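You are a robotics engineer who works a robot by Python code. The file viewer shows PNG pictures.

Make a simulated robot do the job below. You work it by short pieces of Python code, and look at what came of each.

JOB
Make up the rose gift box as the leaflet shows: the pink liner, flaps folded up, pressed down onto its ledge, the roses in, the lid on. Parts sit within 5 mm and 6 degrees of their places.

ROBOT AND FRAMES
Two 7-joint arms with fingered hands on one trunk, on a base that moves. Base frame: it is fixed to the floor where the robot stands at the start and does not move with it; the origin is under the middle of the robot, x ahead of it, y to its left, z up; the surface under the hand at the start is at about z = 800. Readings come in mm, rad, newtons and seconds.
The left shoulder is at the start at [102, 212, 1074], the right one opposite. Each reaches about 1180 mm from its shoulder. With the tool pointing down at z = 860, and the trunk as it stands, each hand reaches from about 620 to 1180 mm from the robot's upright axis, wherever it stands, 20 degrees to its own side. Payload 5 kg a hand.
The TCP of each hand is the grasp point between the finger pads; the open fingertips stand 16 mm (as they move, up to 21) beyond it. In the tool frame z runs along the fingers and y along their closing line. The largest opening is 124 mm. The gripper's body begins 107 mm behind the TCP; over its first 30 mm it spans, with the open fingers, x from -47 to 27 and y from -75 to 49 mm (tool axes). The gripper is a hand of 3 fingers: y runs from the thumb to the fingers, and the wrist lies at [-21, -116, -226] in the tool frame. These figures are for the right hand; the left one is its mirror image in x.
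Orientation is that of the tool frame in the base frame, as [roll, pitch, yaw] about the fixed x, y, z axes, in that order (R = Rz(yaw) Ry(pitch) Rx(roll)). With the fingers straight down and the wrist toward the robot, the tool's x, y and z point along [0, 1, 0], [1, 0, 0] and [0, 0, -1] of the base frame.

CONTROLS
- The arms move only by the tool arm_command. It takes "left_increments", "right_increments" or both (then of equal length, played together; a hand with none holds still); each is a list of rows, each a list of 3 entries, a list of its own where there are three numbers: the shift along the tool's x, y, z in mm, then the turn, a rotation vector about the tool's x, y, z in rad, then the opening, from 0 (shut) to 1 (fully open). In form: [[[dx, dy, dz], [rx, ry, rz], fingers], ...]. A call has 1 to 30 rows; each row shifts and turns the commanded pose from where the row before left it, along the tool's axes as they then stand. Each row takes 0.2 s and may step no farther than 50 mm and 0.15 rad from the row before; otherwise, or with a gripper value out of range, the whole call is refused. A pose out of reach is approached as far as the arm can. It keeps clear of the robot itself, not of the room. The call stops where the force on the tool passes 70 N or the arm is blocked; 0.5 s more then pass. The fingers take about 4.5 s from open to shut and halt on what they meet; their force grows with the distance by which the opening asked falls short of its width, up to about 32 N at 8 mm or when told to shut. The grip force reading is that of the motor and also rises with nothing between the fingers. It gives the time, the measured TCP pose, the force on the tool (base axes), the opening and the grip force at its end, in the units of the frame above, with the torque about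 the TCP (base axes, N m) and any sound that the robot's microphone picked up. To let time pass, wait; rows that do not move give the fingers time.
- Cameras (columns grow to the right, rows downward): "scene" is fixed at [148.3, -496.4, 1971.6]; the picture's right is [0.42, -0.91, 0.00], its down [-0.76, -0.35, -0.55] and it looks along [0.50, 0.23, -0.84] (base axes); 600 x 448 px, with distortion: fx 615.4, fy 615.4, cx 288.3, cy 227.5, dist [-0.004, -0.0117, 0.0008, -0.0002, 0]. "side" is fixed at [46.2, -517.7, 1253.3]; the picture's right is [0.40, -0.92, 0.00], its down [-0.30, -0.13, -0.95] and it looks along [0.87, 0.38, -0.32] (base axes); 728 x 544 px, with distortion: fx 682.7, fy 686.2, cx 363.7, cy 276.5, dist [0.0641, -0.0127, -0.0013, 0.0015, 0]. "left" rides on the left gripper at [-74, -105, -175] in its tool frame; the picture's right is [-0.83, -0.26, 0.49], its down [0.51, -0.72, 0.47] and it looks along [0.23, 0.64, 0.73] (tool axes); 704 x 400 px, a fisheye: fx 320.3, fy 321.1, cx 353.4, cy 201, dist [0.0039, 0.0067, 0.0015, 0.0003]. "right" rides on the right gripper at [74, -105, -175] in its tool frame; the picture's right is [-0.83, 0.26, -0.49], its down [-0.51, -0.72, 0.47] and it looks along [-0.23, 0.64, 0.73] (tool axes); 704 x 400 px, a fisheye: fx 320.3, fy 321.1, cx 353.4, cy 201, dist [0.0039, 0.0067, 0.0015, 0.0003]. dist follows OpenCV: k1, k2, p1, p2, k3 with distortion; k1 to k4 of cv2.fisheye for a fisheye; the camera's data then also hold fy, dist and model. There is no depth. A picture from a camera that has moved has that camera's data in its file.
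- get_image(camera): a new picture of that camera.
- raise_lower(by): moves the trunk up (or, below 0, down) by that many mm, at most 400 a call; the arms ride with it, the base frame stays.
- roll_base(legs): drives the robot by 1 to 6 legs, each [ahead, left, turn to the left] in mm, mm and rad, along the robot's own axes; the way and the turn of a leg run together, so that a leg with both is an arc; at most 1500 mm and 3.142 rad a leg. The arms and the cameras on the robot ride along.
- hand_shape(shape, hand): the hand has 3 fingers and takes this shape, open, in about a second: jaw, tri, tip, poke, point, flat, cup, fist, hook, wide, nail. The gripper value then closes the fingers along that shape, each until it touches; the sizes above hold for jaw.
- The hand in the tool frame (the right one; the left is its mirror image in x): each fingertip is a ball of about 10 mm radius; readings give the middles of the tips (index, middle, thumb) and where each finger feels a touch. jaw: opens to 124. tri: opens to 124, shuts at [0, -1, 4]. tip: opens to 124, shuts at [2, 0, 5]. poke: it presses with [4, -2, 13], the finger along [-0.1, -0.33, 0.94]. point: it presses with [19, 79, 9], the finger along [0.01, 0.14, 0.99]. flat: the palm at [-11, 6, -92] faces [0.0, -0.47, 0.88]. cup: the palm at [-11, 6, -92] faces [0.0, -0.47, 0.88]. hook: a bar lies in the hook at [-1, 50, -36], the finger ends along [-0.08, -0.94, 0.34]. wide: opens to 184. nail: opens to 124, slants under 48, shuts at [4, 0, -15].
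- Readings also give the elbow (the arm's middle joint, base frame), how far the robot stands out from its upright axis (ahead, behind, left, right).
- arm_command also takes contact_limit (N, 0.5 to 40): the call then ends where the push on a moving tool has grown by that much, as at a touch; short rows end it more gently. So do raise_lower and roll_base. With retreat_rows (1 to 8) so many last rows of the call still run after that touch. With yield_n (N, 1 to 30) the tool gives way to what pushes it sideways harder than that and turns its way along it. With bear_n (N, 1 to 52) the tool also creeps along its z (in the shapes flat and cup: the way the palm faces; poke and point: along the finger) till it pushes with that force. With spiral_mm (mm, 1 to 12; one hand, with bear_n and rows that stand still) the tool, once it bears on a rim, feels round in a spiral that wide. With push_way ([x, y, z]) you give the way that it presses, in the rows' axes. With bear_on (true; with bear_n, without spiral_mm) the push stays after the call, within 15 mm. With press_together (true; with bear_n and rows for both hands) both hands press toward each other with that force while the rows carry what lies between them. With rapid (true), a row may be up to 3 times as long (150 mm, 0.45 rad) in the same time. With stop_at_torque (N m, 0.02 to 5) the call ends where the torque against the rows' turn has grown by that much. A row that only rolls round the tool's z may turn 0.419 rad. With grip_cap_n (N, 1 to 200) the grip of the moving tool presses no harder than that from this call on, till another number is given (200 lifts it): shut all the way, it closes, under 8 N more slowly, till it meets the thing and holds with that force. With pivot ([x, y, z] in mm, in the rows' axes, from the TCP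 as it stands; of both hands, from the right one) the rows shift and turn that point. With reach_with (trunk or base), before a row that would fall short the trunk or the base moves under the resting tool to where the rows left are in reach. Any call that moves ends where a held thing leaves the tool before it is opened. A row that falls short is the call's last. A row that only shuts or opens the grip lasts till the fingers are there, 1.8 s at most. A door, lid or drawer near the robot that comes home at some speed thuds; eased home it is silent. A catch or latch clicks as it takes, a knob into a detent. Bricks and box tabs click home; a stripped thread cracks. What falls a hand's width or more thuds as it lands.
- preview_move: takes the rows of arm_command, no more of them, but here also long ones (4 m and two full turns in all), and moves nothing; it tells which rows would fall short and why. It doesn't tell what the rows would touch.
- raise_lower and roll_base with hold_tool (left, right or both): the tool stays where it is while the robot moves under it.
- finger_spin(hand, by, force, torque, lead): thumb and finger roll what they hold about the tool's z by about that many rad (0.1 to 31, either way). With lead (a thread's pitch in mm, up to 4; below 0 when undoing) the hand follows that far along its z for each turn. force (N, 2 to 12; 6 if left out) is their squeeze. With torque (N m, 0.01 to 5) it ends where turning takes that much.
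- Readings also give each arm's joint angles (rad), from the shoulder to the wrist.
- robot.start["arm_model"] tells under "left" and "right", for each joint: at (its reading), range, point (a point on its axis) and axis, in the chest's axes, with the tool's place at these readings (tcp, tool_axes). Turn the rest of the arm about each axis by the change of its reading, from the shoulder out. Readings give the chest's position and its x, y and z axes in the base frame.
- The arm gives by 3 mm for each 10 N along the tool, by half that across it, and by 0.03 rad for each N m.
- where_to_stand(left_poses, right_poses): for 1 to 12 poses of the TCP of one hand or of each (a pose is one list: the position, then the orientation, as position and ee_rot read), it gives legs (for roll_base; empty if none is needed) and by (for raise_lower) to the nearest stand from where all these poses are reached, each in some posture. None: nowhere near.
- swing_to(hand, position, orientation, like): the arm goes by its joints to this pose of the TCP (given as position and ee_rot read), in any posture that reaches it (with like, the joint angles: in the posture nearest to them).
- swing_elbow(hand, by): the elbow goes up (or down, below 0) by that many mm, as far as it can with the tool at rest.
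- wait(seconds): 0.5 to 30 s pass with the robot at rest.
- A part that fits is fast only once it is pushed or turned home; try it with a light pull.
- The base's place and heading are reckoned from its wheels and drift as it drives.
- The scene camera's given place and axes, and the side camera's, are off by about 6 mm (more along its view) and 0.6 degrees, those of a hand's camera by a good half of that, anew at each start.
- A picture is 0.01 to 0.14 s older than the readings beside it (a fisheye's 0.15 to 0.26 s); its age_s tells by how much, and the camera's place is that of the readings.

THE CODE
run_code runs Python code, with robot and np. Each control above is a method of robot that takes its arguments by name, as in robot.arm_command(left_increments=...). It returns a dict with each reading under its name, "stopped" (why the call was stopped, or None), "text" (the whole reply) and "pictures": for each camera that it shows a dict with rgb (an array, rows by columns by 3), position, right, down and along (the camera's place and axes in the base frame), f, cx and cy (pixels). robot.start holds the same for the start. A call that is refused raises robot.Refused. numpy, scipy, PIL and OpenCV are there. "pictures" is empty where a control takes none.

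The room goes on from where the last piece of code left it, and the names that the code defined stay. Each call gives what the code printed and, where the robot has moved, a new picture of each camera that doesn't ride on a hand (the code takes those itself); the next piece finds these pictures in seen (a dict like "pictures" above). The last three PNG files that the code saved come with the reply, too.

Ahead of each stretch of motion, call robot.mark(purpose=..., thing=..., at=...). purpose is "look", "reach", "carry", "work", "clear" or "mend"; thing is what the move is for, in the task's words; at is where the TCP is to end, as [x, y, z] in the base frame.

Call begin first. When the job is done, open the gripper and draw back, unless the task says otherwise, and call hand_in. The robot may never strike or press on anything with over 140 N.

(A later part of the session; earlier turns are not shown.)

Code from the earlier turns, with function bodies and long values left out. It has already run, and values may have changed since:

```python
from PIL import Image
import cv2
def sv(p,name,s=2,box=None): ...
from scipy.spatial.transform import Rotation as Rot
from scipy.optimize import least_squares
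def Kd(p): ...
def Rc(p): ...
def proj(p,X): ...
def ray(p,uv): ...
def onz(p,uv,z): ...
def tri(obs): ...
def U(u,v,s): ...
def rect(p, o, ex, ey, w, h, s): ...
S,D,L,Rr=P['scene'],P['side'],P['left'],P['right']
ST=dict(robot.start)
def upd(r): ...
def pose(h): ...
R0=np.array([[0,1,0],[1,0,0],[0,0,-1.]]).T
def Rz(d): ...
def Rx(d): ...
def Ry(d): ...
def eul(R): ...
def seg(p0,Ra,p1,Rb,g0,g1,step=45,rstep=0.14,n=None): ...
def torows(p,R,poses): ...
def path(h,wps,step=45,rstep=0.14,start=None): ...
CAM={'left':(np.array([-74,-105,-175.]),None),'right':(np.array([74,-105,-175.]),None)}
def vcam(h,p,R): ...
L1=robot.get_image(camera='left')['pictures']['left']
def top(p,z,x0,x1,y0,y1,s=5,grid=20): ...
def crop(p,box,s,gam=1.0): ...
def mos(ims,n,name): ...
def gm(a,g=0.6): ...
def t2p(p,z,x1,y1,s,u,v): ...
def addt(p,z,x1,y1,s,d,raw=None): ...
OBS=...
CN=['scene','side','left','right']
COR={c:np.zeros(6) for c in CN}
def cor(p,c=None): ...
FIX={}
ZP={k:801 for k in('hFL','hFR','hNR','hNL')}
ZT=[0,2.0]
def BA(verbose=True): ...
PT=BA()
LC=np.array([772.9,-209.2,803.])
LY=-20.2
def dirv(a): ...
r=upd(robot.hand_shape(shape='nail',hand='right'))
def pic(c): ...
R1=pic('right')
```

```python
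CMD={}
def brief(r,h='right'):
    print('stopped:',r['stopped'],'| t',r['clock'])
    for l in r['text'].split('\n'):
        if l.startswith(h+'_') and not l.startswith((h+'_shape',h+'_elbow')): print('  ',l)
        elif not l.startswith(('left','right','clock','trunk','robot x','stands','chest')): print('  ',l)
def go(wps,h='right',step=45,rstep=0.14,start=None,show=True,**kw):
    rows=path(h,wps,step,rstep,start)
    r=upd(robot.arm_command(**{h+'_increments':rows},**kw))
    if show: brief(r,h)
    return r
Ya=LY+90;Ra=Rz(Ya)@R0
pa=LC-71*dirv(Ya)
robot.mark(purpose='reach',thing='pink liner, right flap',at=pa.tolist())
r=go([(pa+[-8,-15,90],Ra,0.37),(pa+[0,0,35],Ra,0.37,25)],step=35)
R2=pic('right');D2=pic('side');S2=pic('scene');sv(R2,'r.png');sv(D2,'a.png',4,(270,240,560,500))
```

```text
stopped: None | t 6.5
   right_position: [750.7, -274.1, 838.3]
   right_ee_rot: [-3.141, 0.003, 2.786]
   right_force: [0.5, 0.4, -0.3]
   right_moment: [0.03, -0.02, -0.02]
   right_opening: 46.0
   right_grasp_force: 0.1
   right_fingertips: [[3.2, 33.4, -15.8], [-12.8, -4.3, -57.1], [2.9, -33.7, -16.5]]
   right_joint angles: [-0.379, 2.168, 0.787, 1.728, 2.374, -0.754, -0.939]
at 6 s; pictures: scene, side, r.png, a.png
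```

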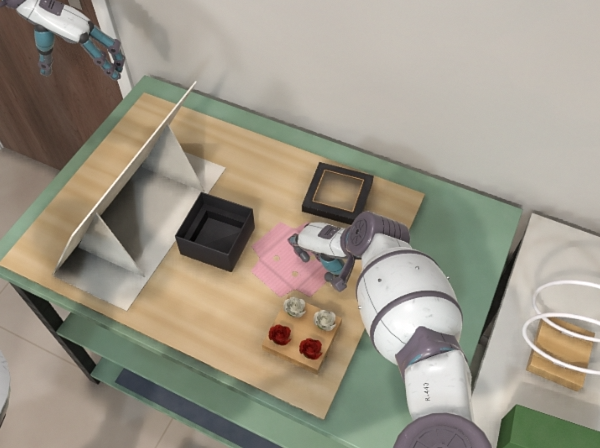

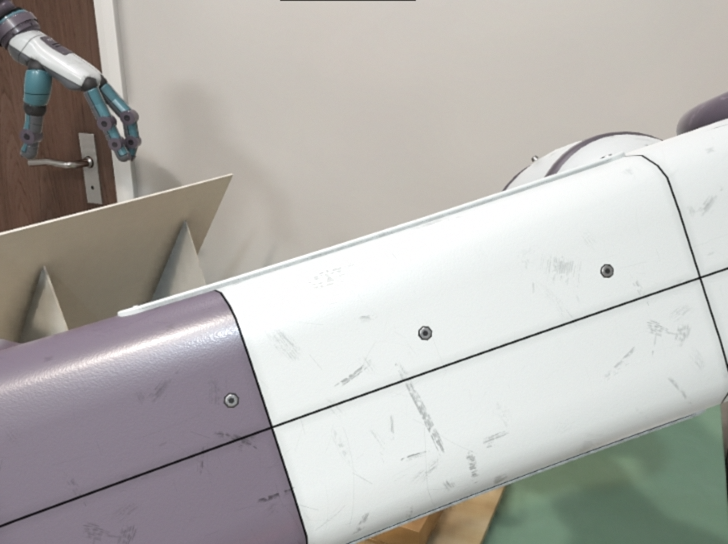

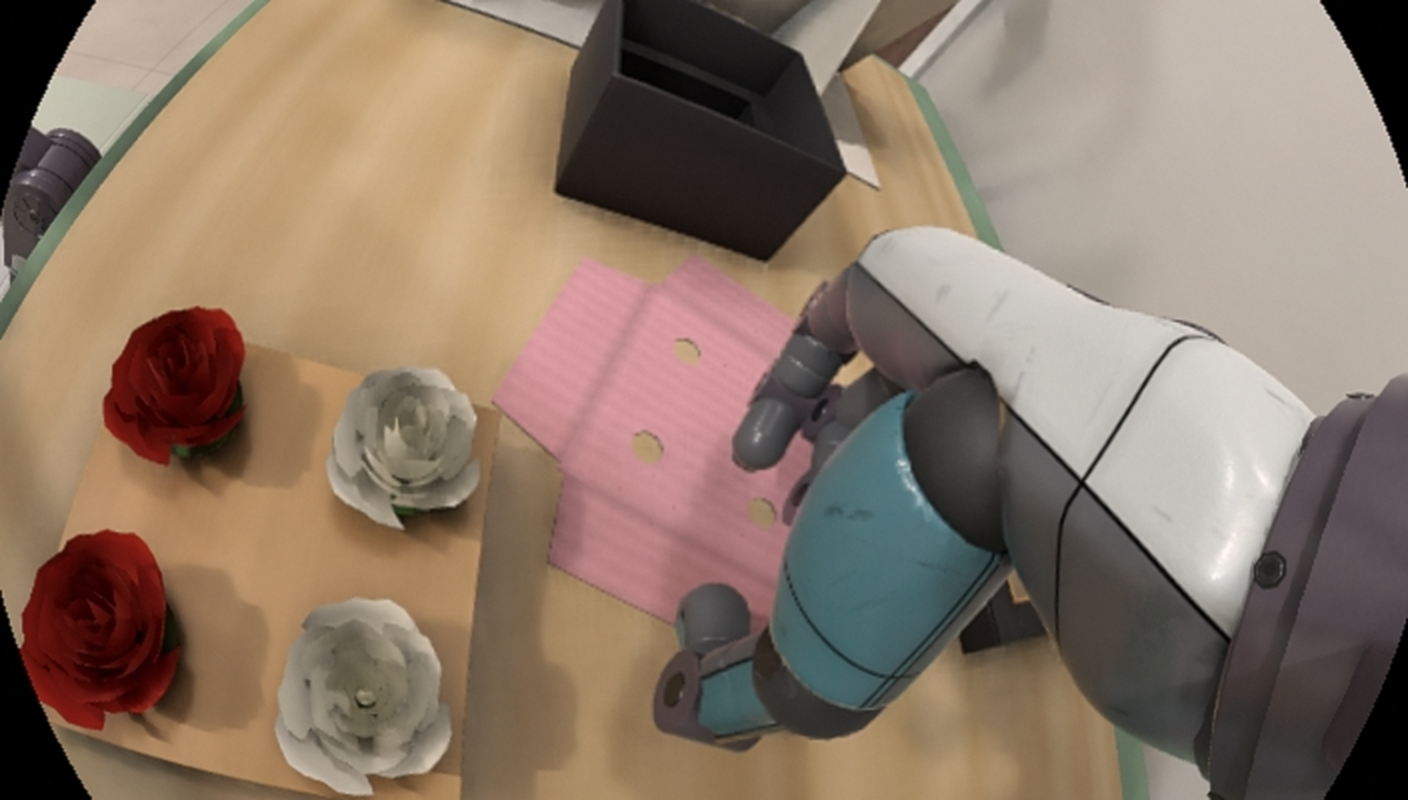

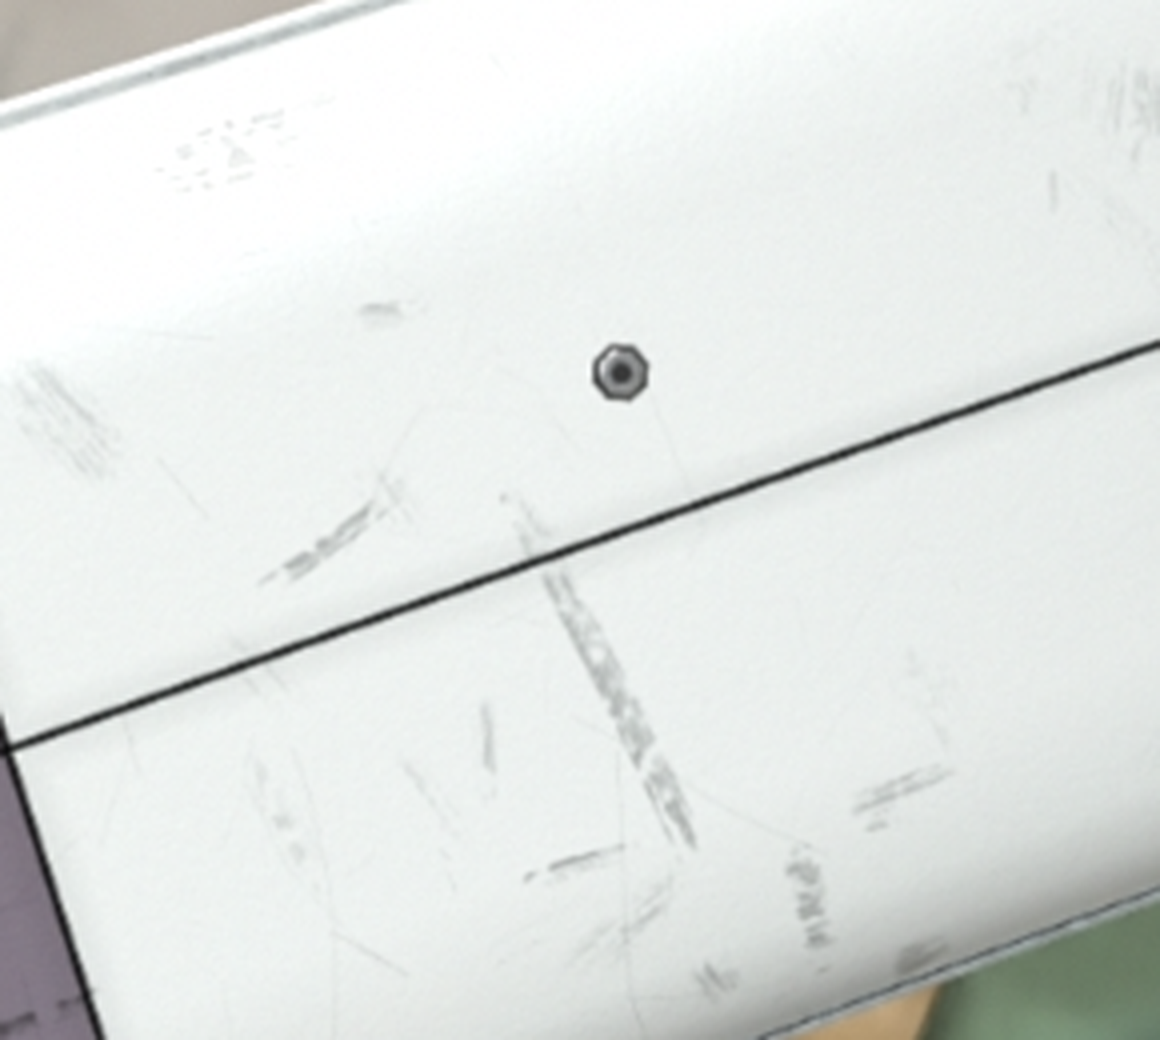

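```python
rr=robot.get_image(camera='right');print(rr['text'][:300]); print(R2['position'], pose('right')[0]+pose('right')[1]@CAM['right'][0])
def mark(p,pts,box,s,gam=1.0,col=(0,255,0)):
    im=crop(p,box,s,gam).copy()
    for uv in proj(cor(p),pts):
        q=(uv-box[:2]+.5)*s-.5
        cv2.drawMarker(im,(int(round(q[0])),int(round(q[1]))),col,cv2.MARKER_CROSS,9)
    return im
def tips(h='right'):
    p,R=pose(h);return p+np.array(ST[h+'_fingertips'])@R.T
Image.fromarray(mark(R2,list(PT.values())+list(tips()),(230,110,430,390),6,0.8)).save('a.png')
Image.fromarray(mark(R2,list(PT.values()),(260,0,460,140),6,0.6)).save('b.png')
Image.fromarray(mark(S2,list(tips()),(240,200,400,320),8,0.8)).save('c.png')
```

```text
taken
[ 646.8 -348.3 1013.2] [ 644.7  -346.18 1013.48]
at 6 s; pictures: a.png, b.png, c.png
```

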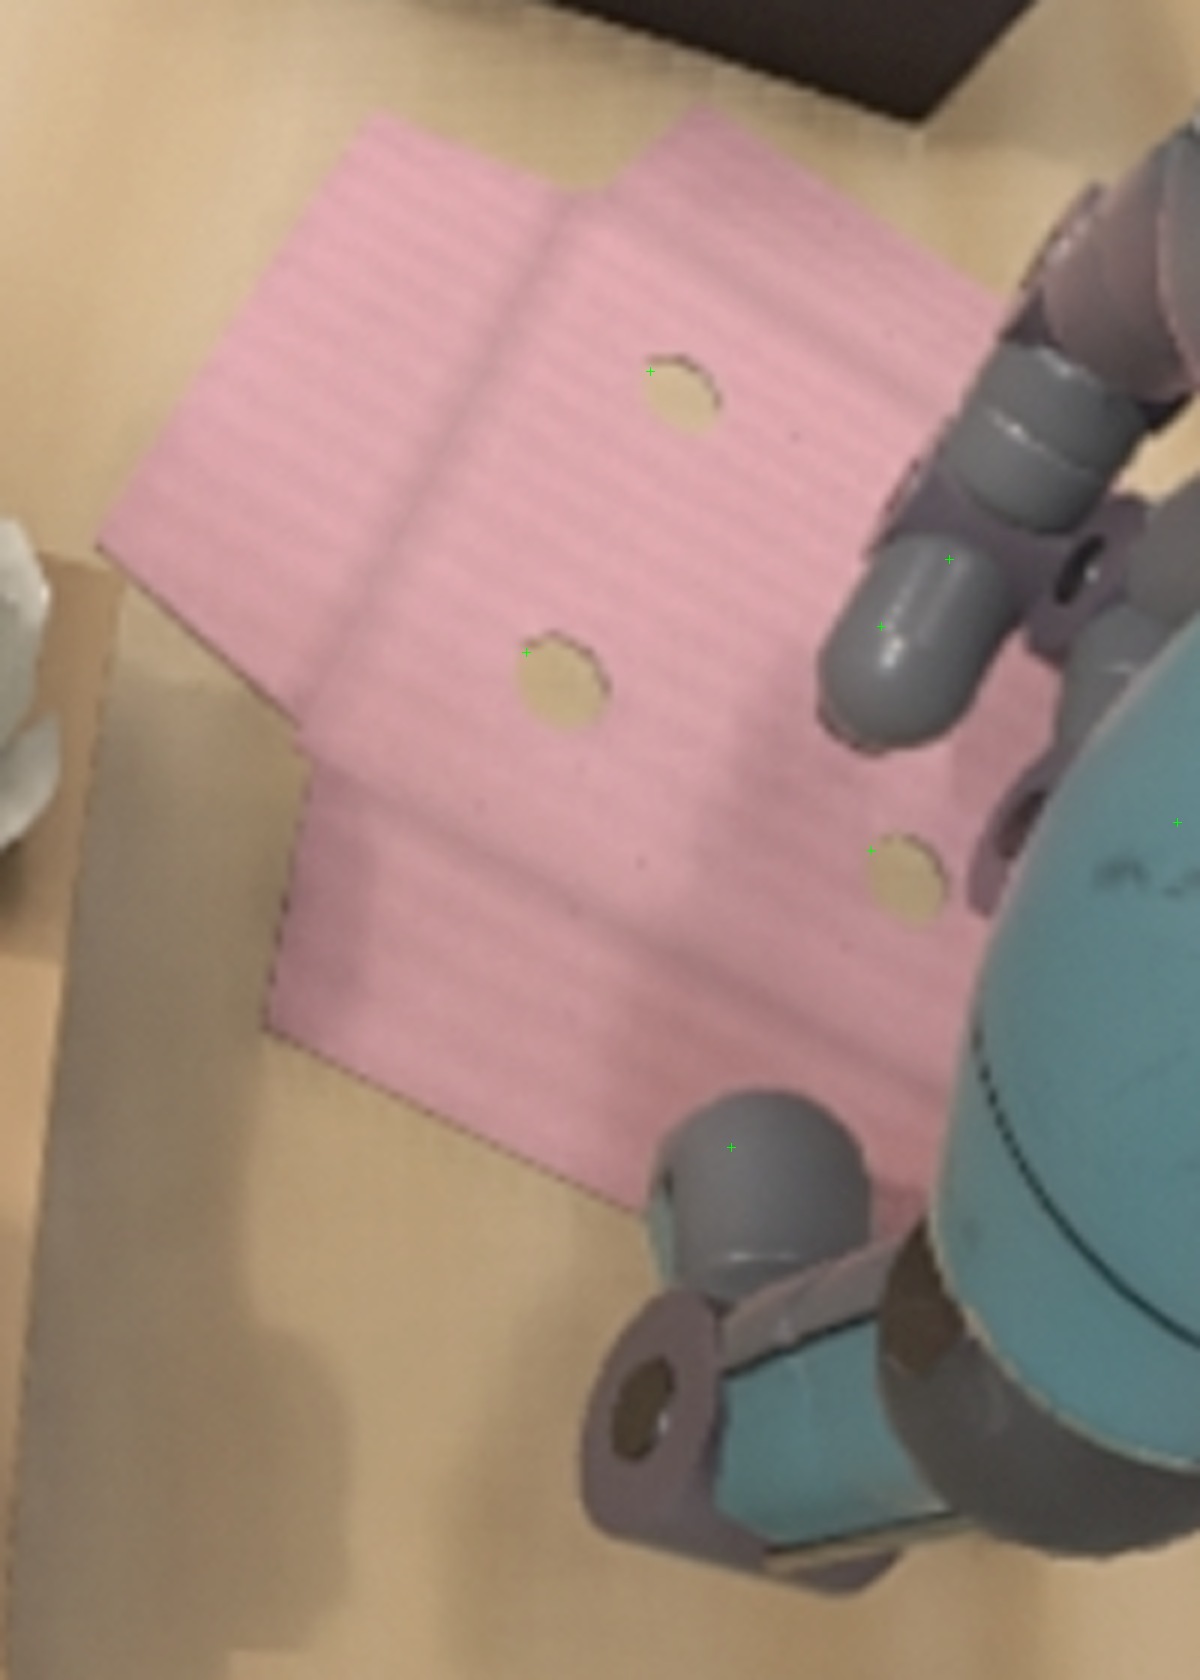

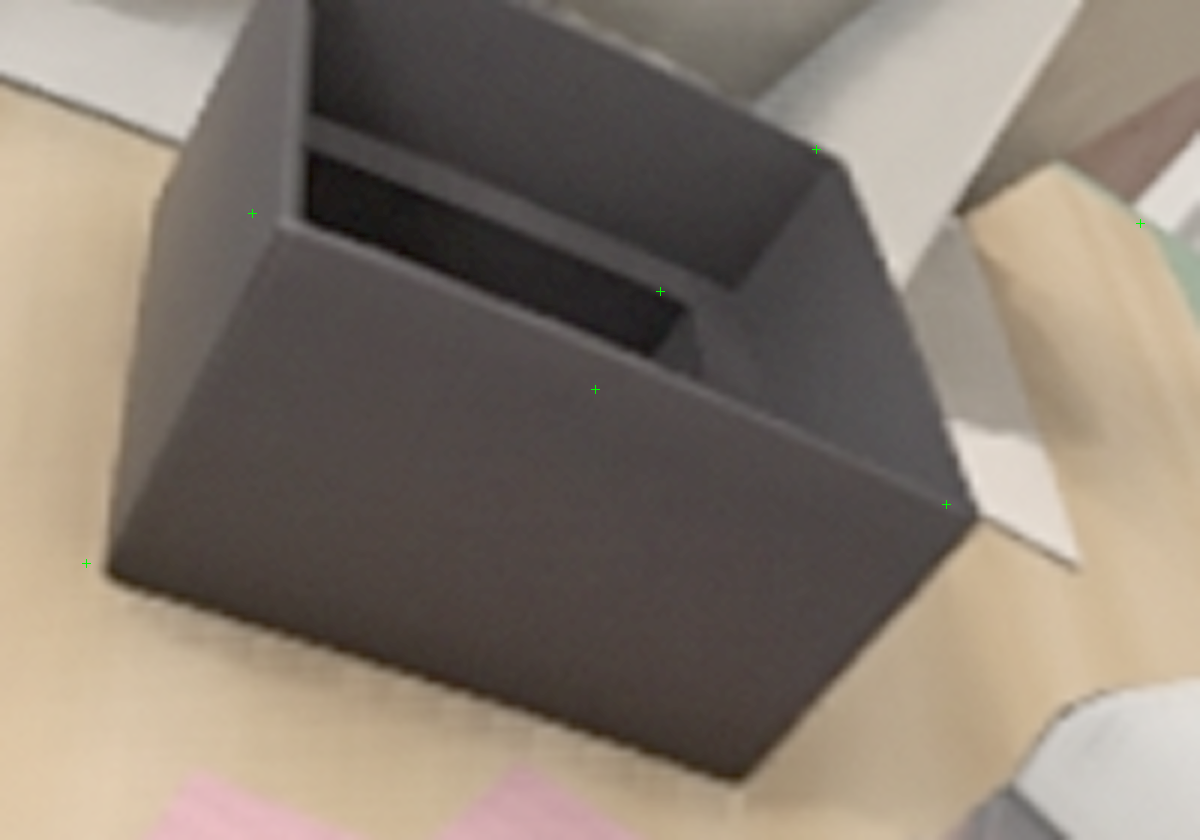

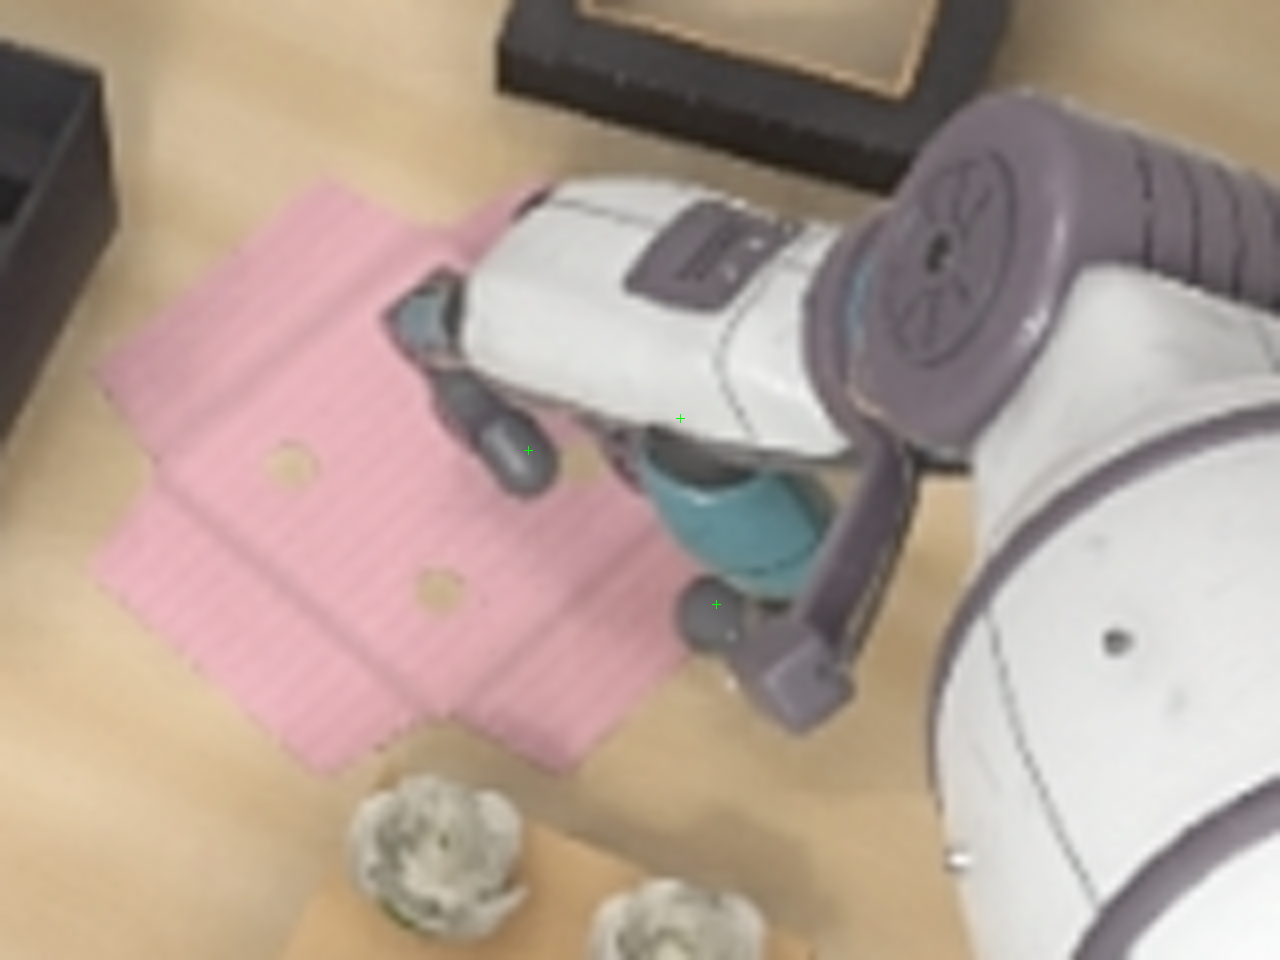

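```python
def tcp_from(p):
    h=p['name'];R=Rc(p).T@CAM[h][1]; return p['position']-R@CAM[h][0],R
def sync(h='right'):
    p=pic(h);q,R=tcp_from(p);ST[h+'_position']=q;ST[h+'_ee_rot']=eul(R);return p
print(rr.keys())
print(tcp_from(R2)[0],np.round(eul(tcp_from(R2)[1]),4).tolist())
R3=sync();print(pose('right')[0],np.round(ST['right_ee_rot'],4).tolist(), np.round(eul(Ra),4).tolist(),pa)
S3=pic('scene')
Image.fromarray(mark(R3,list(PT.values())+list(tips()),(230,110,430,390),6,0.8)).save('a.png')
Image.fromarray(mark(R3,list(PT.values()),(260,0,460,140),6,0.6)).save('b.png')
Image.fromarray(mark(S3,list(tips()),(240,200,400,320),8,0.8)).save('c.png')
```

```text
dict_keys(['stopped', 'text', 'taken', 'pictures'])
[ 752.38 -276.43  837.69] [-3.1389, 0.0014, 2.7864]
[ 752.38 -276.43  837.69] [-3.1389, 0.0014, 2.7864] [3.1416, 0.0, 2.789] [ 748.38 -275.83  803.  ]
at 6 s; pictures: a.png, b.png, c.png
```

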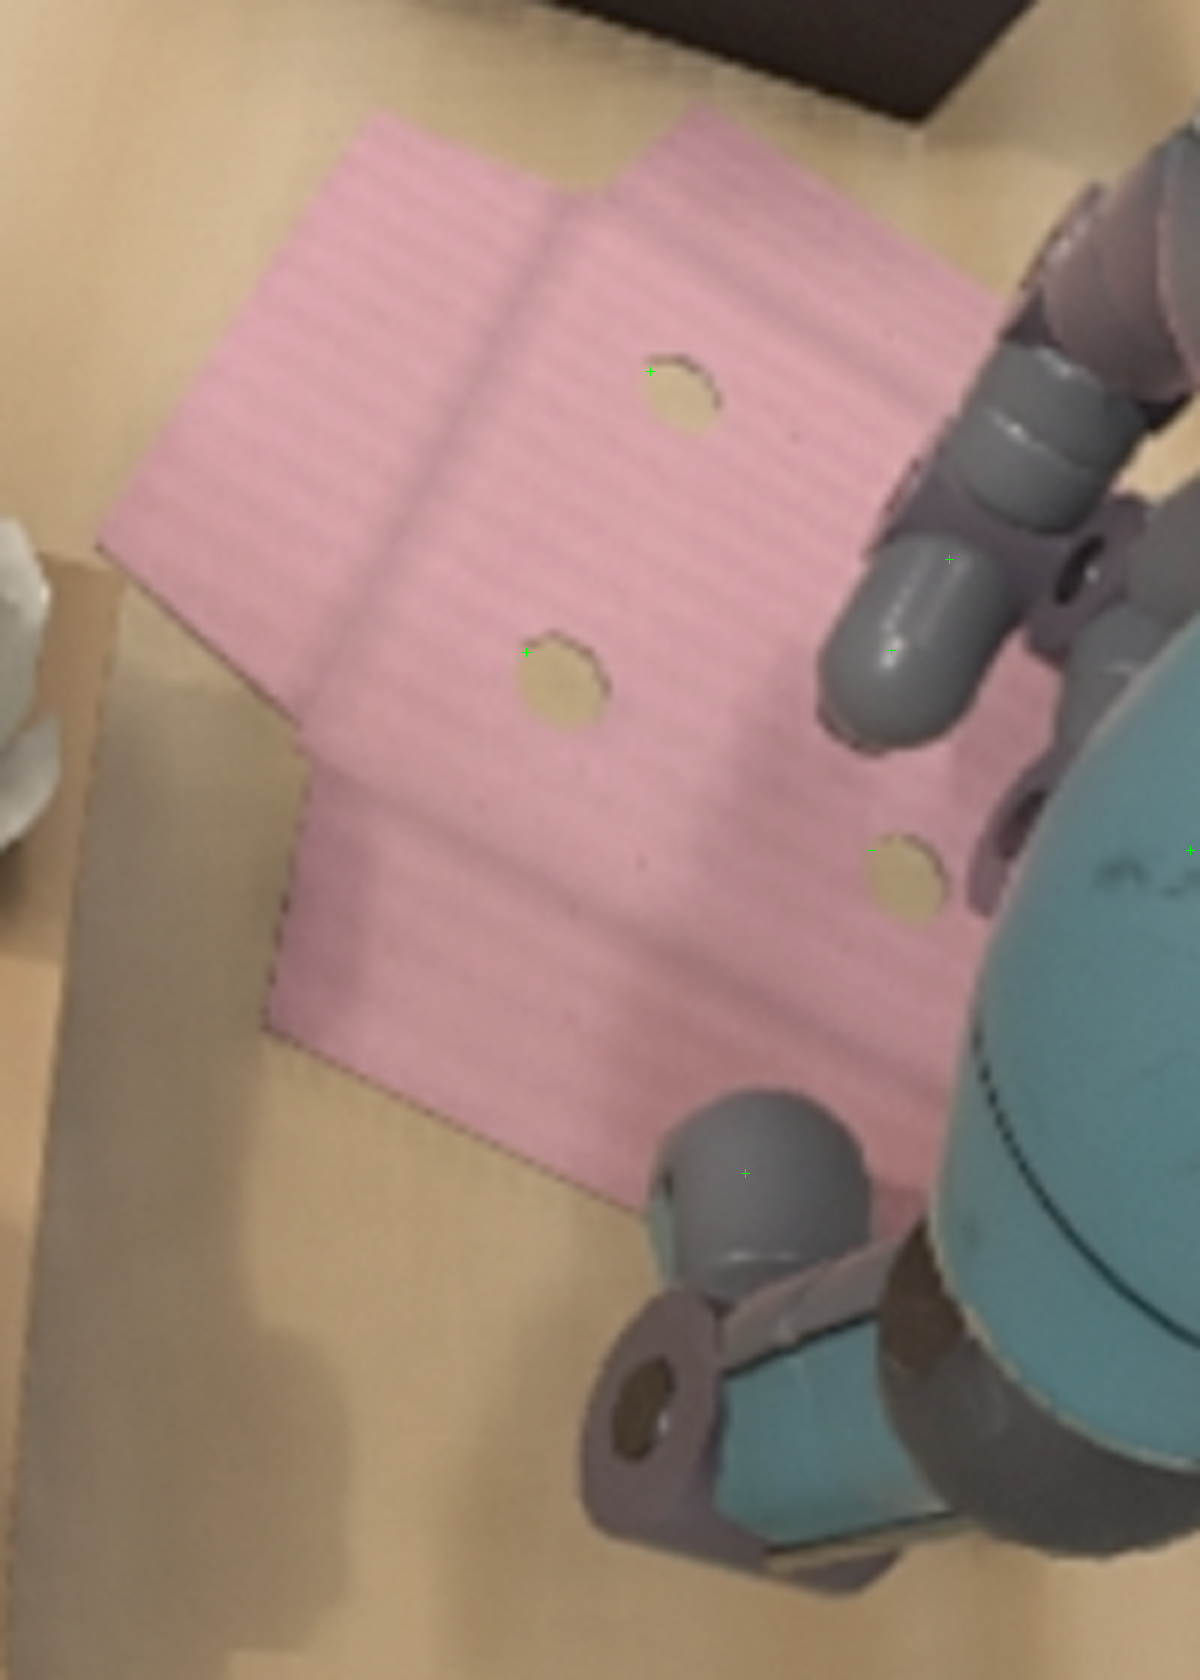

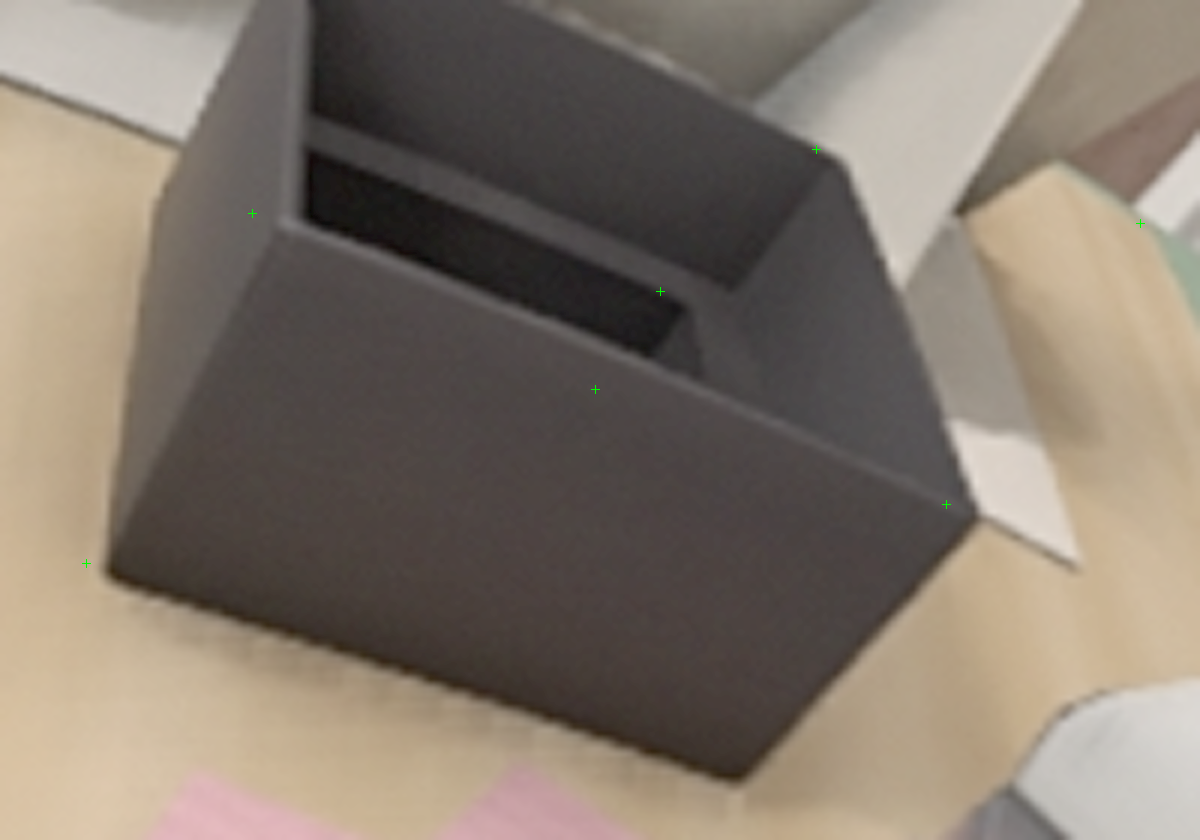

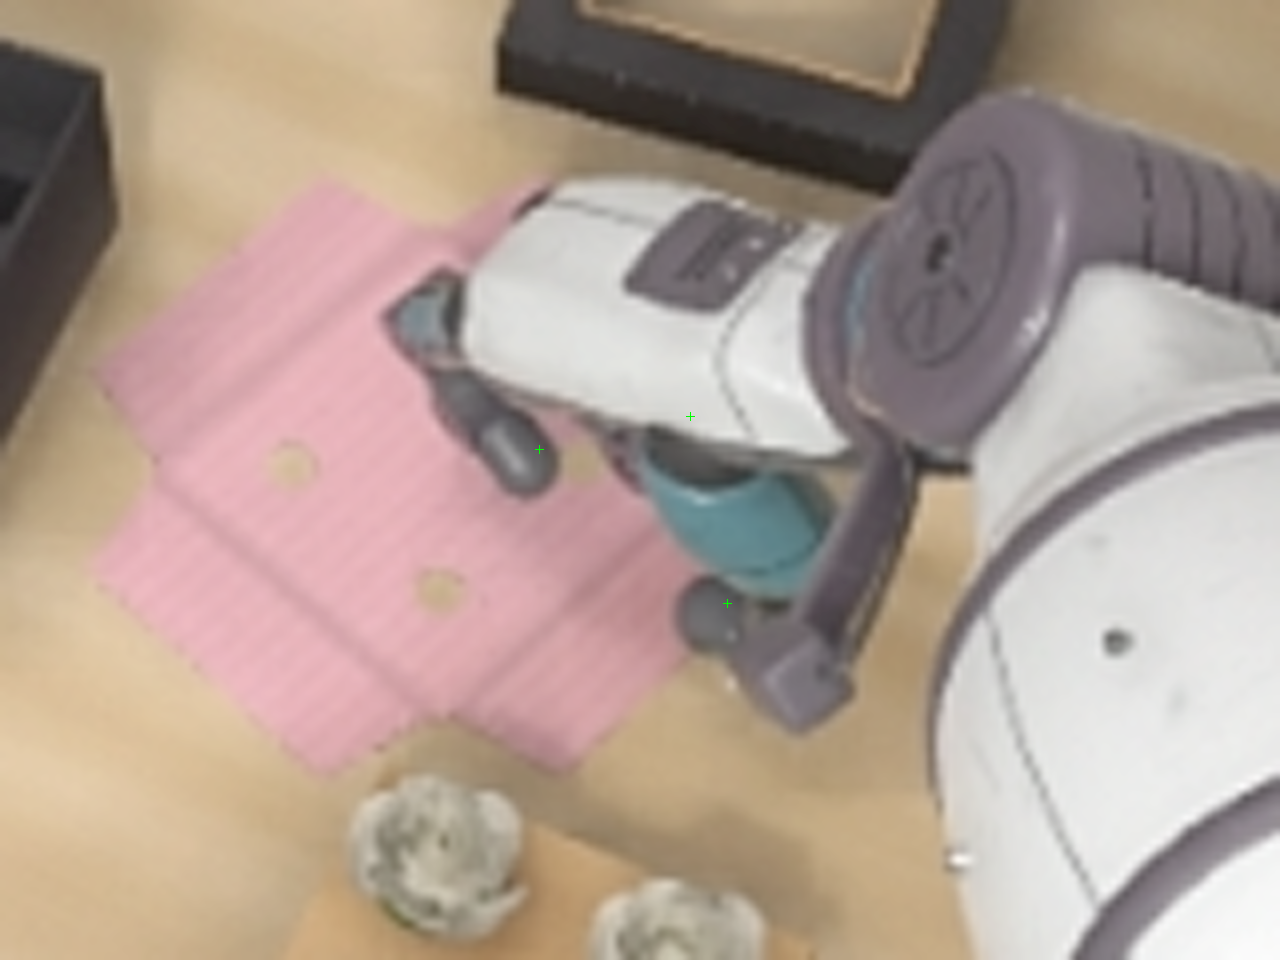

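```python
print(tcp_from(L1)[0],np.round(eul(tcp_from(L1)[1]),4).tolist())
L2=pic('left');print(tcp_from(L2)[0],np.round(eul(tcp_from(L2)[1]),4).tolist())
print(tcp_from(R1)[0],np.round(eul(tcp_from(R1)[1]),4).tolist())
print(r['text'])
r=upd(robot.wait(seconds=0.5));print(r['text'])
R3=pic('right');print(tcp_from(R3)[0],np.round(eul(tcp_from(R3)[1]),4).tolist())
```

```text
[ 837.77  294.66 1105.4 ] [3.1357, 0.0018, 0.3846]
[ 838.29  293.07 1104.21] [3.1367, 0.0042, 0.3856]
[ 623.43 -520.22 1141.72] [3.1408, 0.001, 1.5709]
clock: 6.5
left_position: [838.6, 294.7, 1105.6]
left_ee_rot: [3.137, 0.0, 0.386]
left_force: [0.5, 0.2, 0.6]
left_moment: [0.02, 0.05, -0.06]
left_opening: 123.8
left_grasp_force: 0.1
left_shape: jaw
left_fingertips: [[-9.1, 70.4, 3.5], [16.7, 71.2, 5.2], [-0.2, -72.1, 2.6]]
left_joint angles: [2.056, 0.675, -0.62, 1.272, 1.576, -1.817, -0.599]
left_elbow: [486.0, 495.0, 1042.9]
right_position: [750.7, -274.1, 838.3]
right_ee_rot: [-3.141, 0.003, 2.786]
right_force: [0.5, 0.4, -0.3]
right_moment: [0.03, -0.02, -0.02]
right_opening: 46.0
right_grasp_force: 0.1
right_shape: nail
right_fingertips: [[3.2, 33.4, -15.8], [-12.8, -4.3, -57.1], [2.9, -33.7, -16.5]]
right_joint angles: [-0.379, 2.168, 0.787, 1.728, 2.374, -0.754, -0.939]
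right_elbow: [361.1, -593.2, 1204.5]
right joints allow a turn about the tool's z of: [0.698, -2.443]
trunk travel left (down, up): [-263.0, 301.0]
robot x, y, heading: [-2.9, -1.6, 0.005]
stands out: [900.0, 299.0, 587.0, 688.0]
chest position: [85.9, -0.1, 1086.7]
chest axes: [[0.801, 0.0, -0.5986], [0.0, 1.0, 0.0], [0.5986, 0.0, 0.801]]
clock: 7.0
left_position: [838.4, 294.6, 1105.7]
left_ee_rot: [3.137, 0.0, 0.386]
left_force: [-0.5, -0.5, -0.4]
left_mean force: [0.12, -0.25, -0.06]
left_moment: [0.01, -0.01, 0.01]
left_opening: 123.8
left_grasp_force: 0.1
left_shape: jaw
left_fingertips: [[-9.1, 70.4, 3.5], [16.7, 71.2, 5.2], [-0.2, -72.1, 2.6]]
left_joint angles: [2.054, 0.675, -0.62, 1.274, 1.576, -1.817, -0.599]
left_elbow: [486.0, 495.0, 1042.9]
right_position: [750.8, -274.0, 838.2]
right_ee_rot: [-3.141, 0.004, 2.786]
right_force: [0.0, 0.1, -0.3]
right_mean force: [0.13, 0.08, -0.02]
right_moment: [-0.02, -0.01, -0.02]
right_opening: 46.0
right_grasp_force: 0.0
right_shape: nail
right_fingertips: [[3.2, 33.4, -15.8], [-12.8, -4.3, -57.1], [2.9, -33.7, -16.5]]
right_joint angles: [-0.38, 2.168, 0.787, 1.728, 2.374, -0.752, -0.939]
right_elbow: [361.1, -593.2, 1204.5]
trunk travel left (down, up): [-263.0, 301.0]
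robot x, y, heading: [-3.0, -1.6, 0.005]
stands out: [900.0, 299.0, 587.0, 688.0]
chest position: [85.7, -0.2, 1086.7]
chest axes: [[0.8011, 0.0, -0.5985], [0.0, 1.0, 0.0], [0.5985, 0.0, 0.8011]]
[ 752.48 -276.38  837.48] [-3.1398, 0.0027, 2.7862]
at 7 s; pictures: scene, side
```

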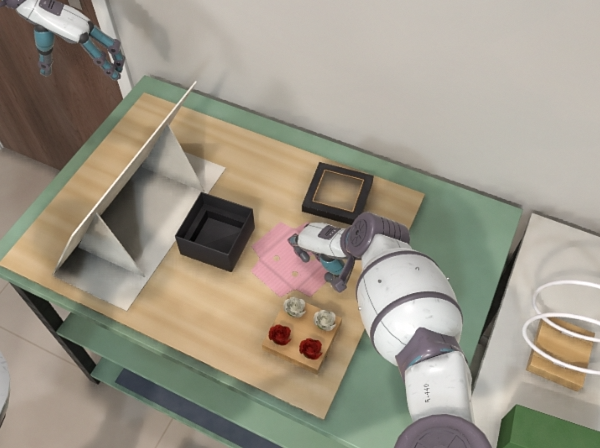

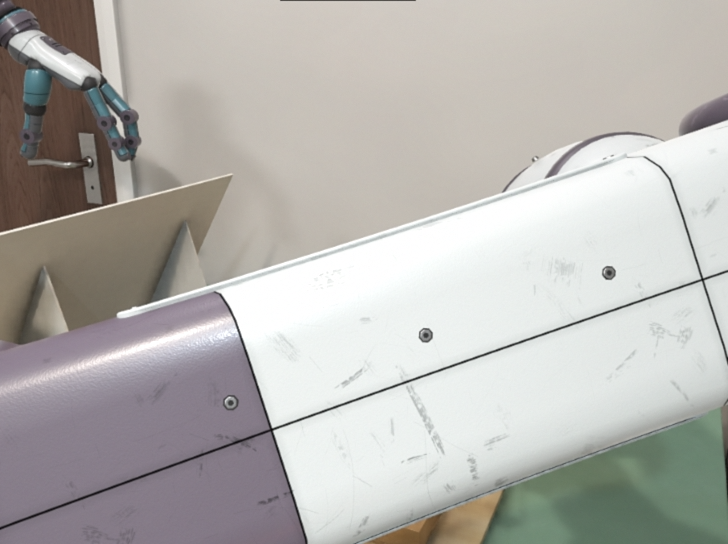

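```python
def hp(p,h='right'):
    q=dict(p);v=vcam(h,*pose(h))
    for k in('position','right','down','along'): q[k]=v[k]
    q['orig']=p;q['tcp']=pose(h);q['tips']=np.array(ST[h+'_fingertips']);return q
OB0=list(OBS)
def obsR3(p):
    o=np.array([230,110]);o2=np.array([260,0])
    return [(p,'hNL',U(680,394,6)+o),(p,'hNR',U(564,680,6)+o),(p,'hFR',U(908,879,6)+o),
     (p,'bNR',U(282,228,6)+o2),(p,'bFR',U(980,520,6)+o2),(p,'bFL',U(845,160,6)+o2),(p,'ledge',U(686,305,6)+o2),(p,'bbNR',U(106,578,6)+o2),
     (p,'ti',U(897,670,6)+o),(p,'tt',U(767,1195,6)+o),(S3,'ti',U(527,466,8)+(240,200)),(S3,'tt',U(712,613,8)+(240,200))]
OB0=[o for o in OB0 if o[1] not in('mFL','mNR')];ZP.pop('mFL');ZP.pop('mNR');ZT[1]=4
ft=np.array(ST['right_fingertips'])
for p in (R2,hp(R2)):
    q,R=tcp_from(p)
    FIX['ti']=(q+R@ft[0],0.5);FIX['tt']=(q+R@ft[2],0.4)
    OBS=OB0+obsR3(p);PT=BA();print()
R2h=p
```

```text
scene [-0.56 -0.47  6.97] [-0.29  0.35 -0.36]
side [ 6.69  0.51 -2.6 ] [-0.67  0.02  0.3 ]
left [ 5.24 -0.44  1.98] [-0.02  0.13  0.42]
right [-3.34 -1.56  3.39] [-0.24 -0.19  0.09]
dz 5.4788715526689655
bFL [804.7   27.48 879.07] [0.1, 0.1, 0.1, 0.4, 1.0]
bFR [810.76 -95.28 879.2 ] [0.2, 0.3, 0.1, 0.2, 0.4]
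bNL [681.08  21.58 878.66] [0.1, 0.2, 0.3, 0.1]
bNR [ 687.1  -101.46  878.32] [0.4, 0.3, 0.1, 0.3, 0.2]
bbNR [688.1  -99.96 805.41] [0.5, 0.5, 0.4, 0.2]
floor [790.32  12.39 808.56] [0.1, 0.1]
gFL [1010.48 -182.14  831.05] [0.2, 0.2, 0.1, 0.0]
gFR [1019.58 -275.52  831.49] [0.1, 0.1, 0.1, 0.1]
gNL [ 917.47 -191.67  829.78] [0.2, 0.2, 0.0, 0.1]
gNR [ 927.22 -284.88  830.08] [0.1, 0.1, 0.1, 0.2]
hFL [ 811.77 -193.92  806.56] [0.2, 0.0, 0.1, 0.2]
hFR [ 792.56 -246.76  806.44] [0.2, 0.1, 0.1, 0.4, 0.2]
hNL [ 758.76 -174.73  806.4 ] [0.2, 0.1, 0.1, 0.3, 0.1]
hNR [ 739.72 -227.31  806.46] [0.3, 0.1, 0.3, 0.1]
lbNL [ 896.18 -174.72  805.6 ] [0.2, 0.2, 0.2, 0.0]
lbNR [ 910.33 -306.08  805.56] [0.2, 0.4, 0.3]
ledge [789.8   12.32 838.25] [0.5, 0.3, 0.5, 0.4]
ltFL [1027.19 -161.06  830.02] [0.3, 0.2, 0.1, 0.2]
mFR [1058.78 -416.08  805.46] [0.3, 0.2, 0.1, 0.3]
stF [ 931.85   84.47 1071.95] [1.0, 1.0, 0.7, 0.8]
ti [ 759.95 -243.8   853.14] [0.4, 0.2]
tt [ 738.15 -305.9   854.5 ] [0.4, 0.4]

scene [-0.93 -0.71  5.8 ] [-0.26  0.42 -0.48]
side [ 4.3  -0.22 -3.9 ] [-0.68 -0.01  0.22]
left [3.48 0.1  0.34] [-0.01  0.03  0.3 ]
right [-2.49 -1.55  1.82] [-0.18  0.01  0.04]
dz 7.141817349831014
bFL [802.91  28.66 880.86] [0.1, 0.2, 0.1, 0.3, 0.6]
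bFR [808.72 -94.08 880.86] [0.1, 0.3, 0.1, 0.2, 0.2]
bNL [679.41  22.98 880.42] [0.1, 0.3, 0.3, 0.1]
bNR [ 685.09 -100.17  879.98] [0.4, 0.3, 0.2, 0.2, 0.2]
bbNR [686.01 -98.62 807.1 ] [0.5, 0.4, 0.4, 0.3]
floor [788.11  13.42 810.9 ] [0.0, 0.0]
gFL [1007.97 -181.19  832.65] [0.2, 0.2, 0.1, 0.1]
gFR [1016.87 -274.53  833.03] [0.1, 0.1, 0.1, 0.1]
gNL [ 915.13 -190.6   831.38] [0.1, 0.2, 0.0, 0.1]
gNR [ 924.68 -283.8   831.64] [0.1, 0.1, 0.1, 0.1]
hFL [ 809.51 -192.71  808.22] [0.1, 0.0, 0.1, 0.1]
hFR [ 790.27 -245.48  808.11] [0.2, 0.1, 0.1, 0.3, 0.1]
hNL [ 756.57 -173.45  808.07] [0.1, 0.1, 0.1, 0.3, 0.1]
hNR [ 737.5  -226.01  808.14] [0.2, 0.1, 0.2, 0.1]
lbNL [ 893.84 -173.6   807.26] [0.2, 0.2, 0.2, 0.0]
lbNR [ 907.65 -304.93  807.22] [0.2, 0.4, 0.2]
ledge [787.71  13.41 840.06] [0.4, 0.3, 0.4, 0.3]
ltFL [1024.67 -160.14  831.64] [0.3, 0.3, 0.1, 0.2]
mFR [1055.51 -414.93  807.09] [0.3, 0.3, 0.1, 0.3]
stF [ 931.57   85.55 1073.07] [0.7, 0.6, 0.3, 0.4]
ti [ 758.62 -241.62  853.6 ] [0.3, 0.4]
tt [ 736.61 -304.18  854.96] [0.4, 0.3]
at 7 s; pictures: none, as the robot has not moved
```

```python
def topl(p,c,yaw,half,s=5,grid=10,gam=0.9):
    ex=dirv(yaw);ey=dirv(yaw+90)
    im=gm(rect(cor(p),np.array(c)+half*ex+half*ey,-ey,-ex,2*half,2*half,s),gam).copy()
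    if grid:
        g=range(-(half//grid)*grid,half+1,grid)
        for x in g:
            for y in g: cv2.drawMarker(im,(int((half-y)*s),int((half-x)*s)),(0,120,255),cv2.MARKER_CROSS,3)
            if x%20==0:
                cv2.putText(im,str(x),(2,int((half-x)*s)+4),0,0.4,(0,0,255));cv2.putText(im,str(x),(int((half-x)*s)-10,12),0,0.4,(0,0,255))
    return im
LC=np.mean([PT[k] for k in('hFL','hFR','hNL','hNR')],0);print(LC)
e=(PT['hFL']+PT['hFR']-PT['hNL']-PT['hNR']);print(np.degrees(np.arctan2(e[1],e[0])))
LY=-20.1
Image.fromarray(topl(R2h,LC,LY,110,6)).save('a.png')
print([(np.dot(t-LC,dirv(LY)),np.dot(t-LC,dirv(LY+90))) for t in tips()])
```

```text
[ 773.46 -209.41  808.13]
-20.120140336727875
[(np.float64(-2.189027206480571), np.float64(-35.0168708114316)), (np.float64(13.46523106740966), np.float64(-72.76766927938493)), (np.float64(-2.212825700637611), np.float64(-102.11709741622332))]
at 7 s; pictures: a.png
```

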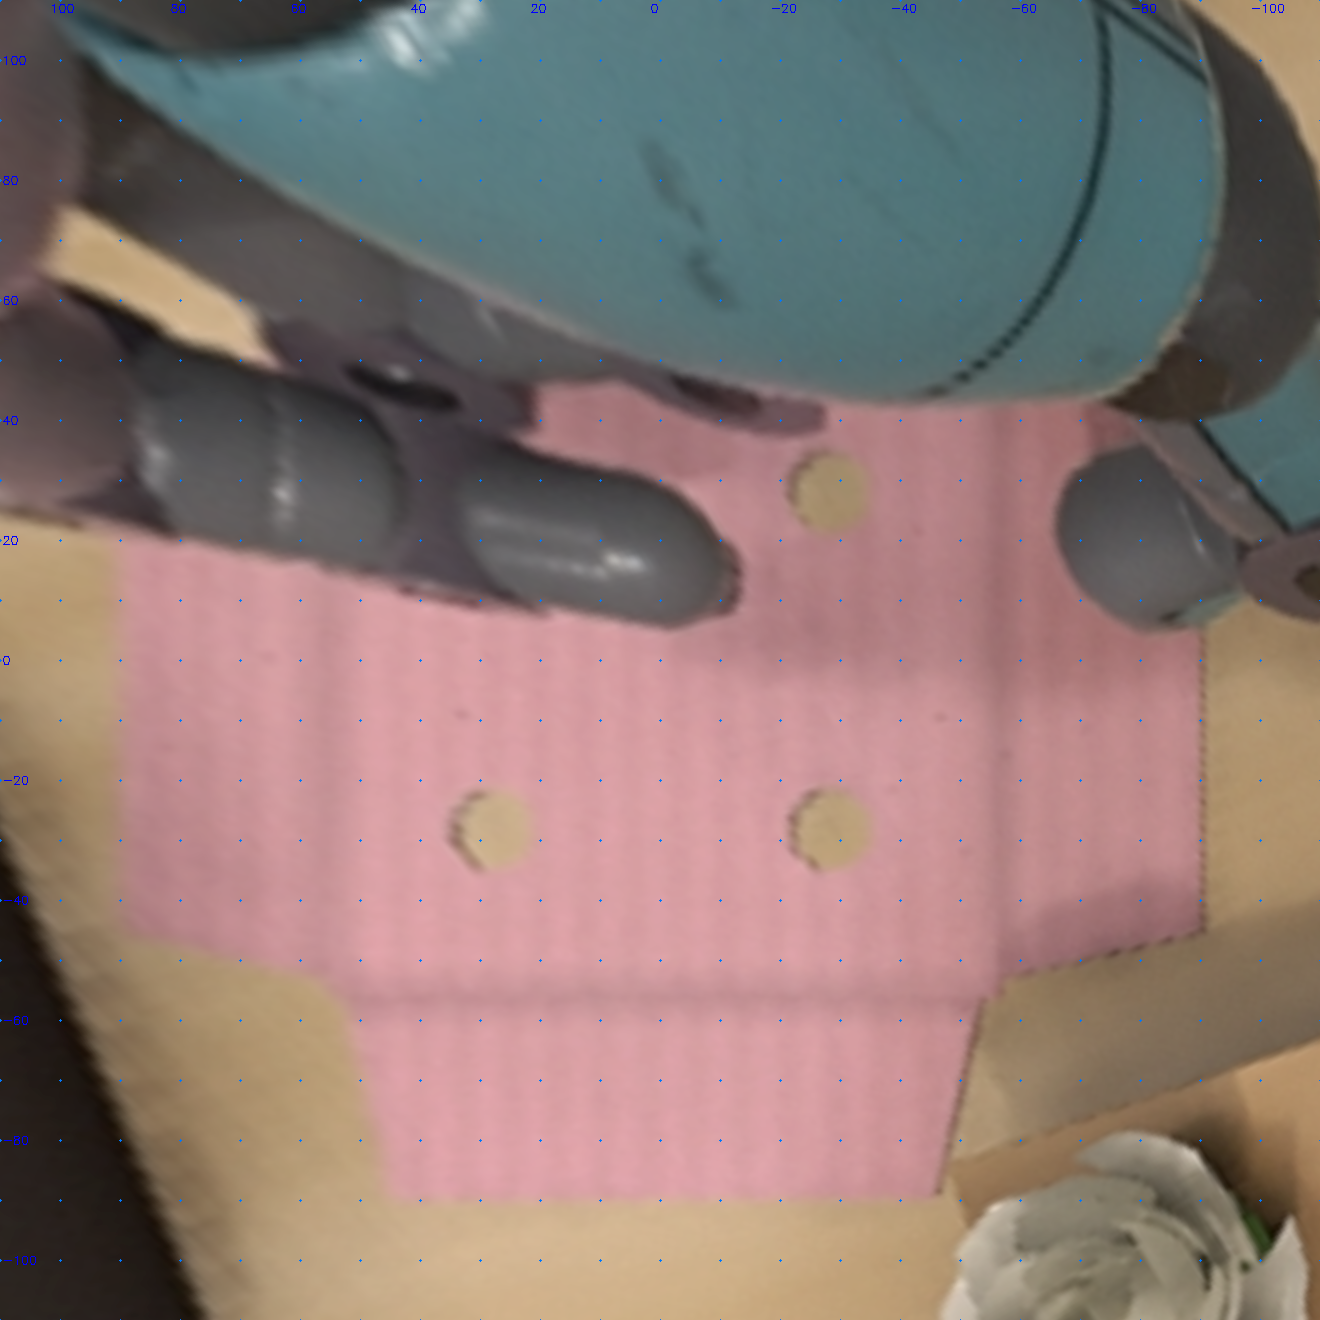

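```python
Ya=LY+90;Ra=Rz(Ya)@R0
p,R=pose('right')
pa=np.array([p[0],p[1],0])+1.0*dirv(Ya)
Rt=Ra@Rx(-1.5)
robot.mark(purpose='reach',thing='pink liner, right flap',at=(pa+[0,0,803]).tolist())
r=go([(pa+[0,0,812],Rt,0.37,10),(pa+[0,0,794],Rt,0.37,1.0)],contact_limit=2.0)
R4=hp(pic('right'));Image.fromarray(mark(R4,list(tips()),(260,160,430,390),6,0.8)).save('a.png')
```

```text
stopped: stopped in row 15 (right hand): the force on the tool changed by as much as was asked; the commanded pose now lies on the row's line, as far along as the tool got | t 11.0
   right_position: [748.2, -273.4, 804.8]
   right_ee_rot: [3.108, -0.004, 2.793]
   right_force: [-0.6, -0.1, 1.8]
   right_moment: [0.04, 0.02, 0.01]
   right_opening: 45.3
   right_grasp_force: 0.1
   right_fingertips: [[3.2, 33.4, -15.8], [-12.8, -4.3, -57.1], [2.9, -33.7, -16.5]]
   right_touch: [[9.0, 28.4, -3.9], -, -]
   right_joint angles: [-0.456, 2.15, 0.813, 1.719, 2.391, -0.716, -1.002]
   stopped in row 15 (right hand): the force on the tool changed by as much as was asked; the commanded pose now lies on the row's line, as far along as the tool got
at 11 s; pictures: scene, side, a.png
```

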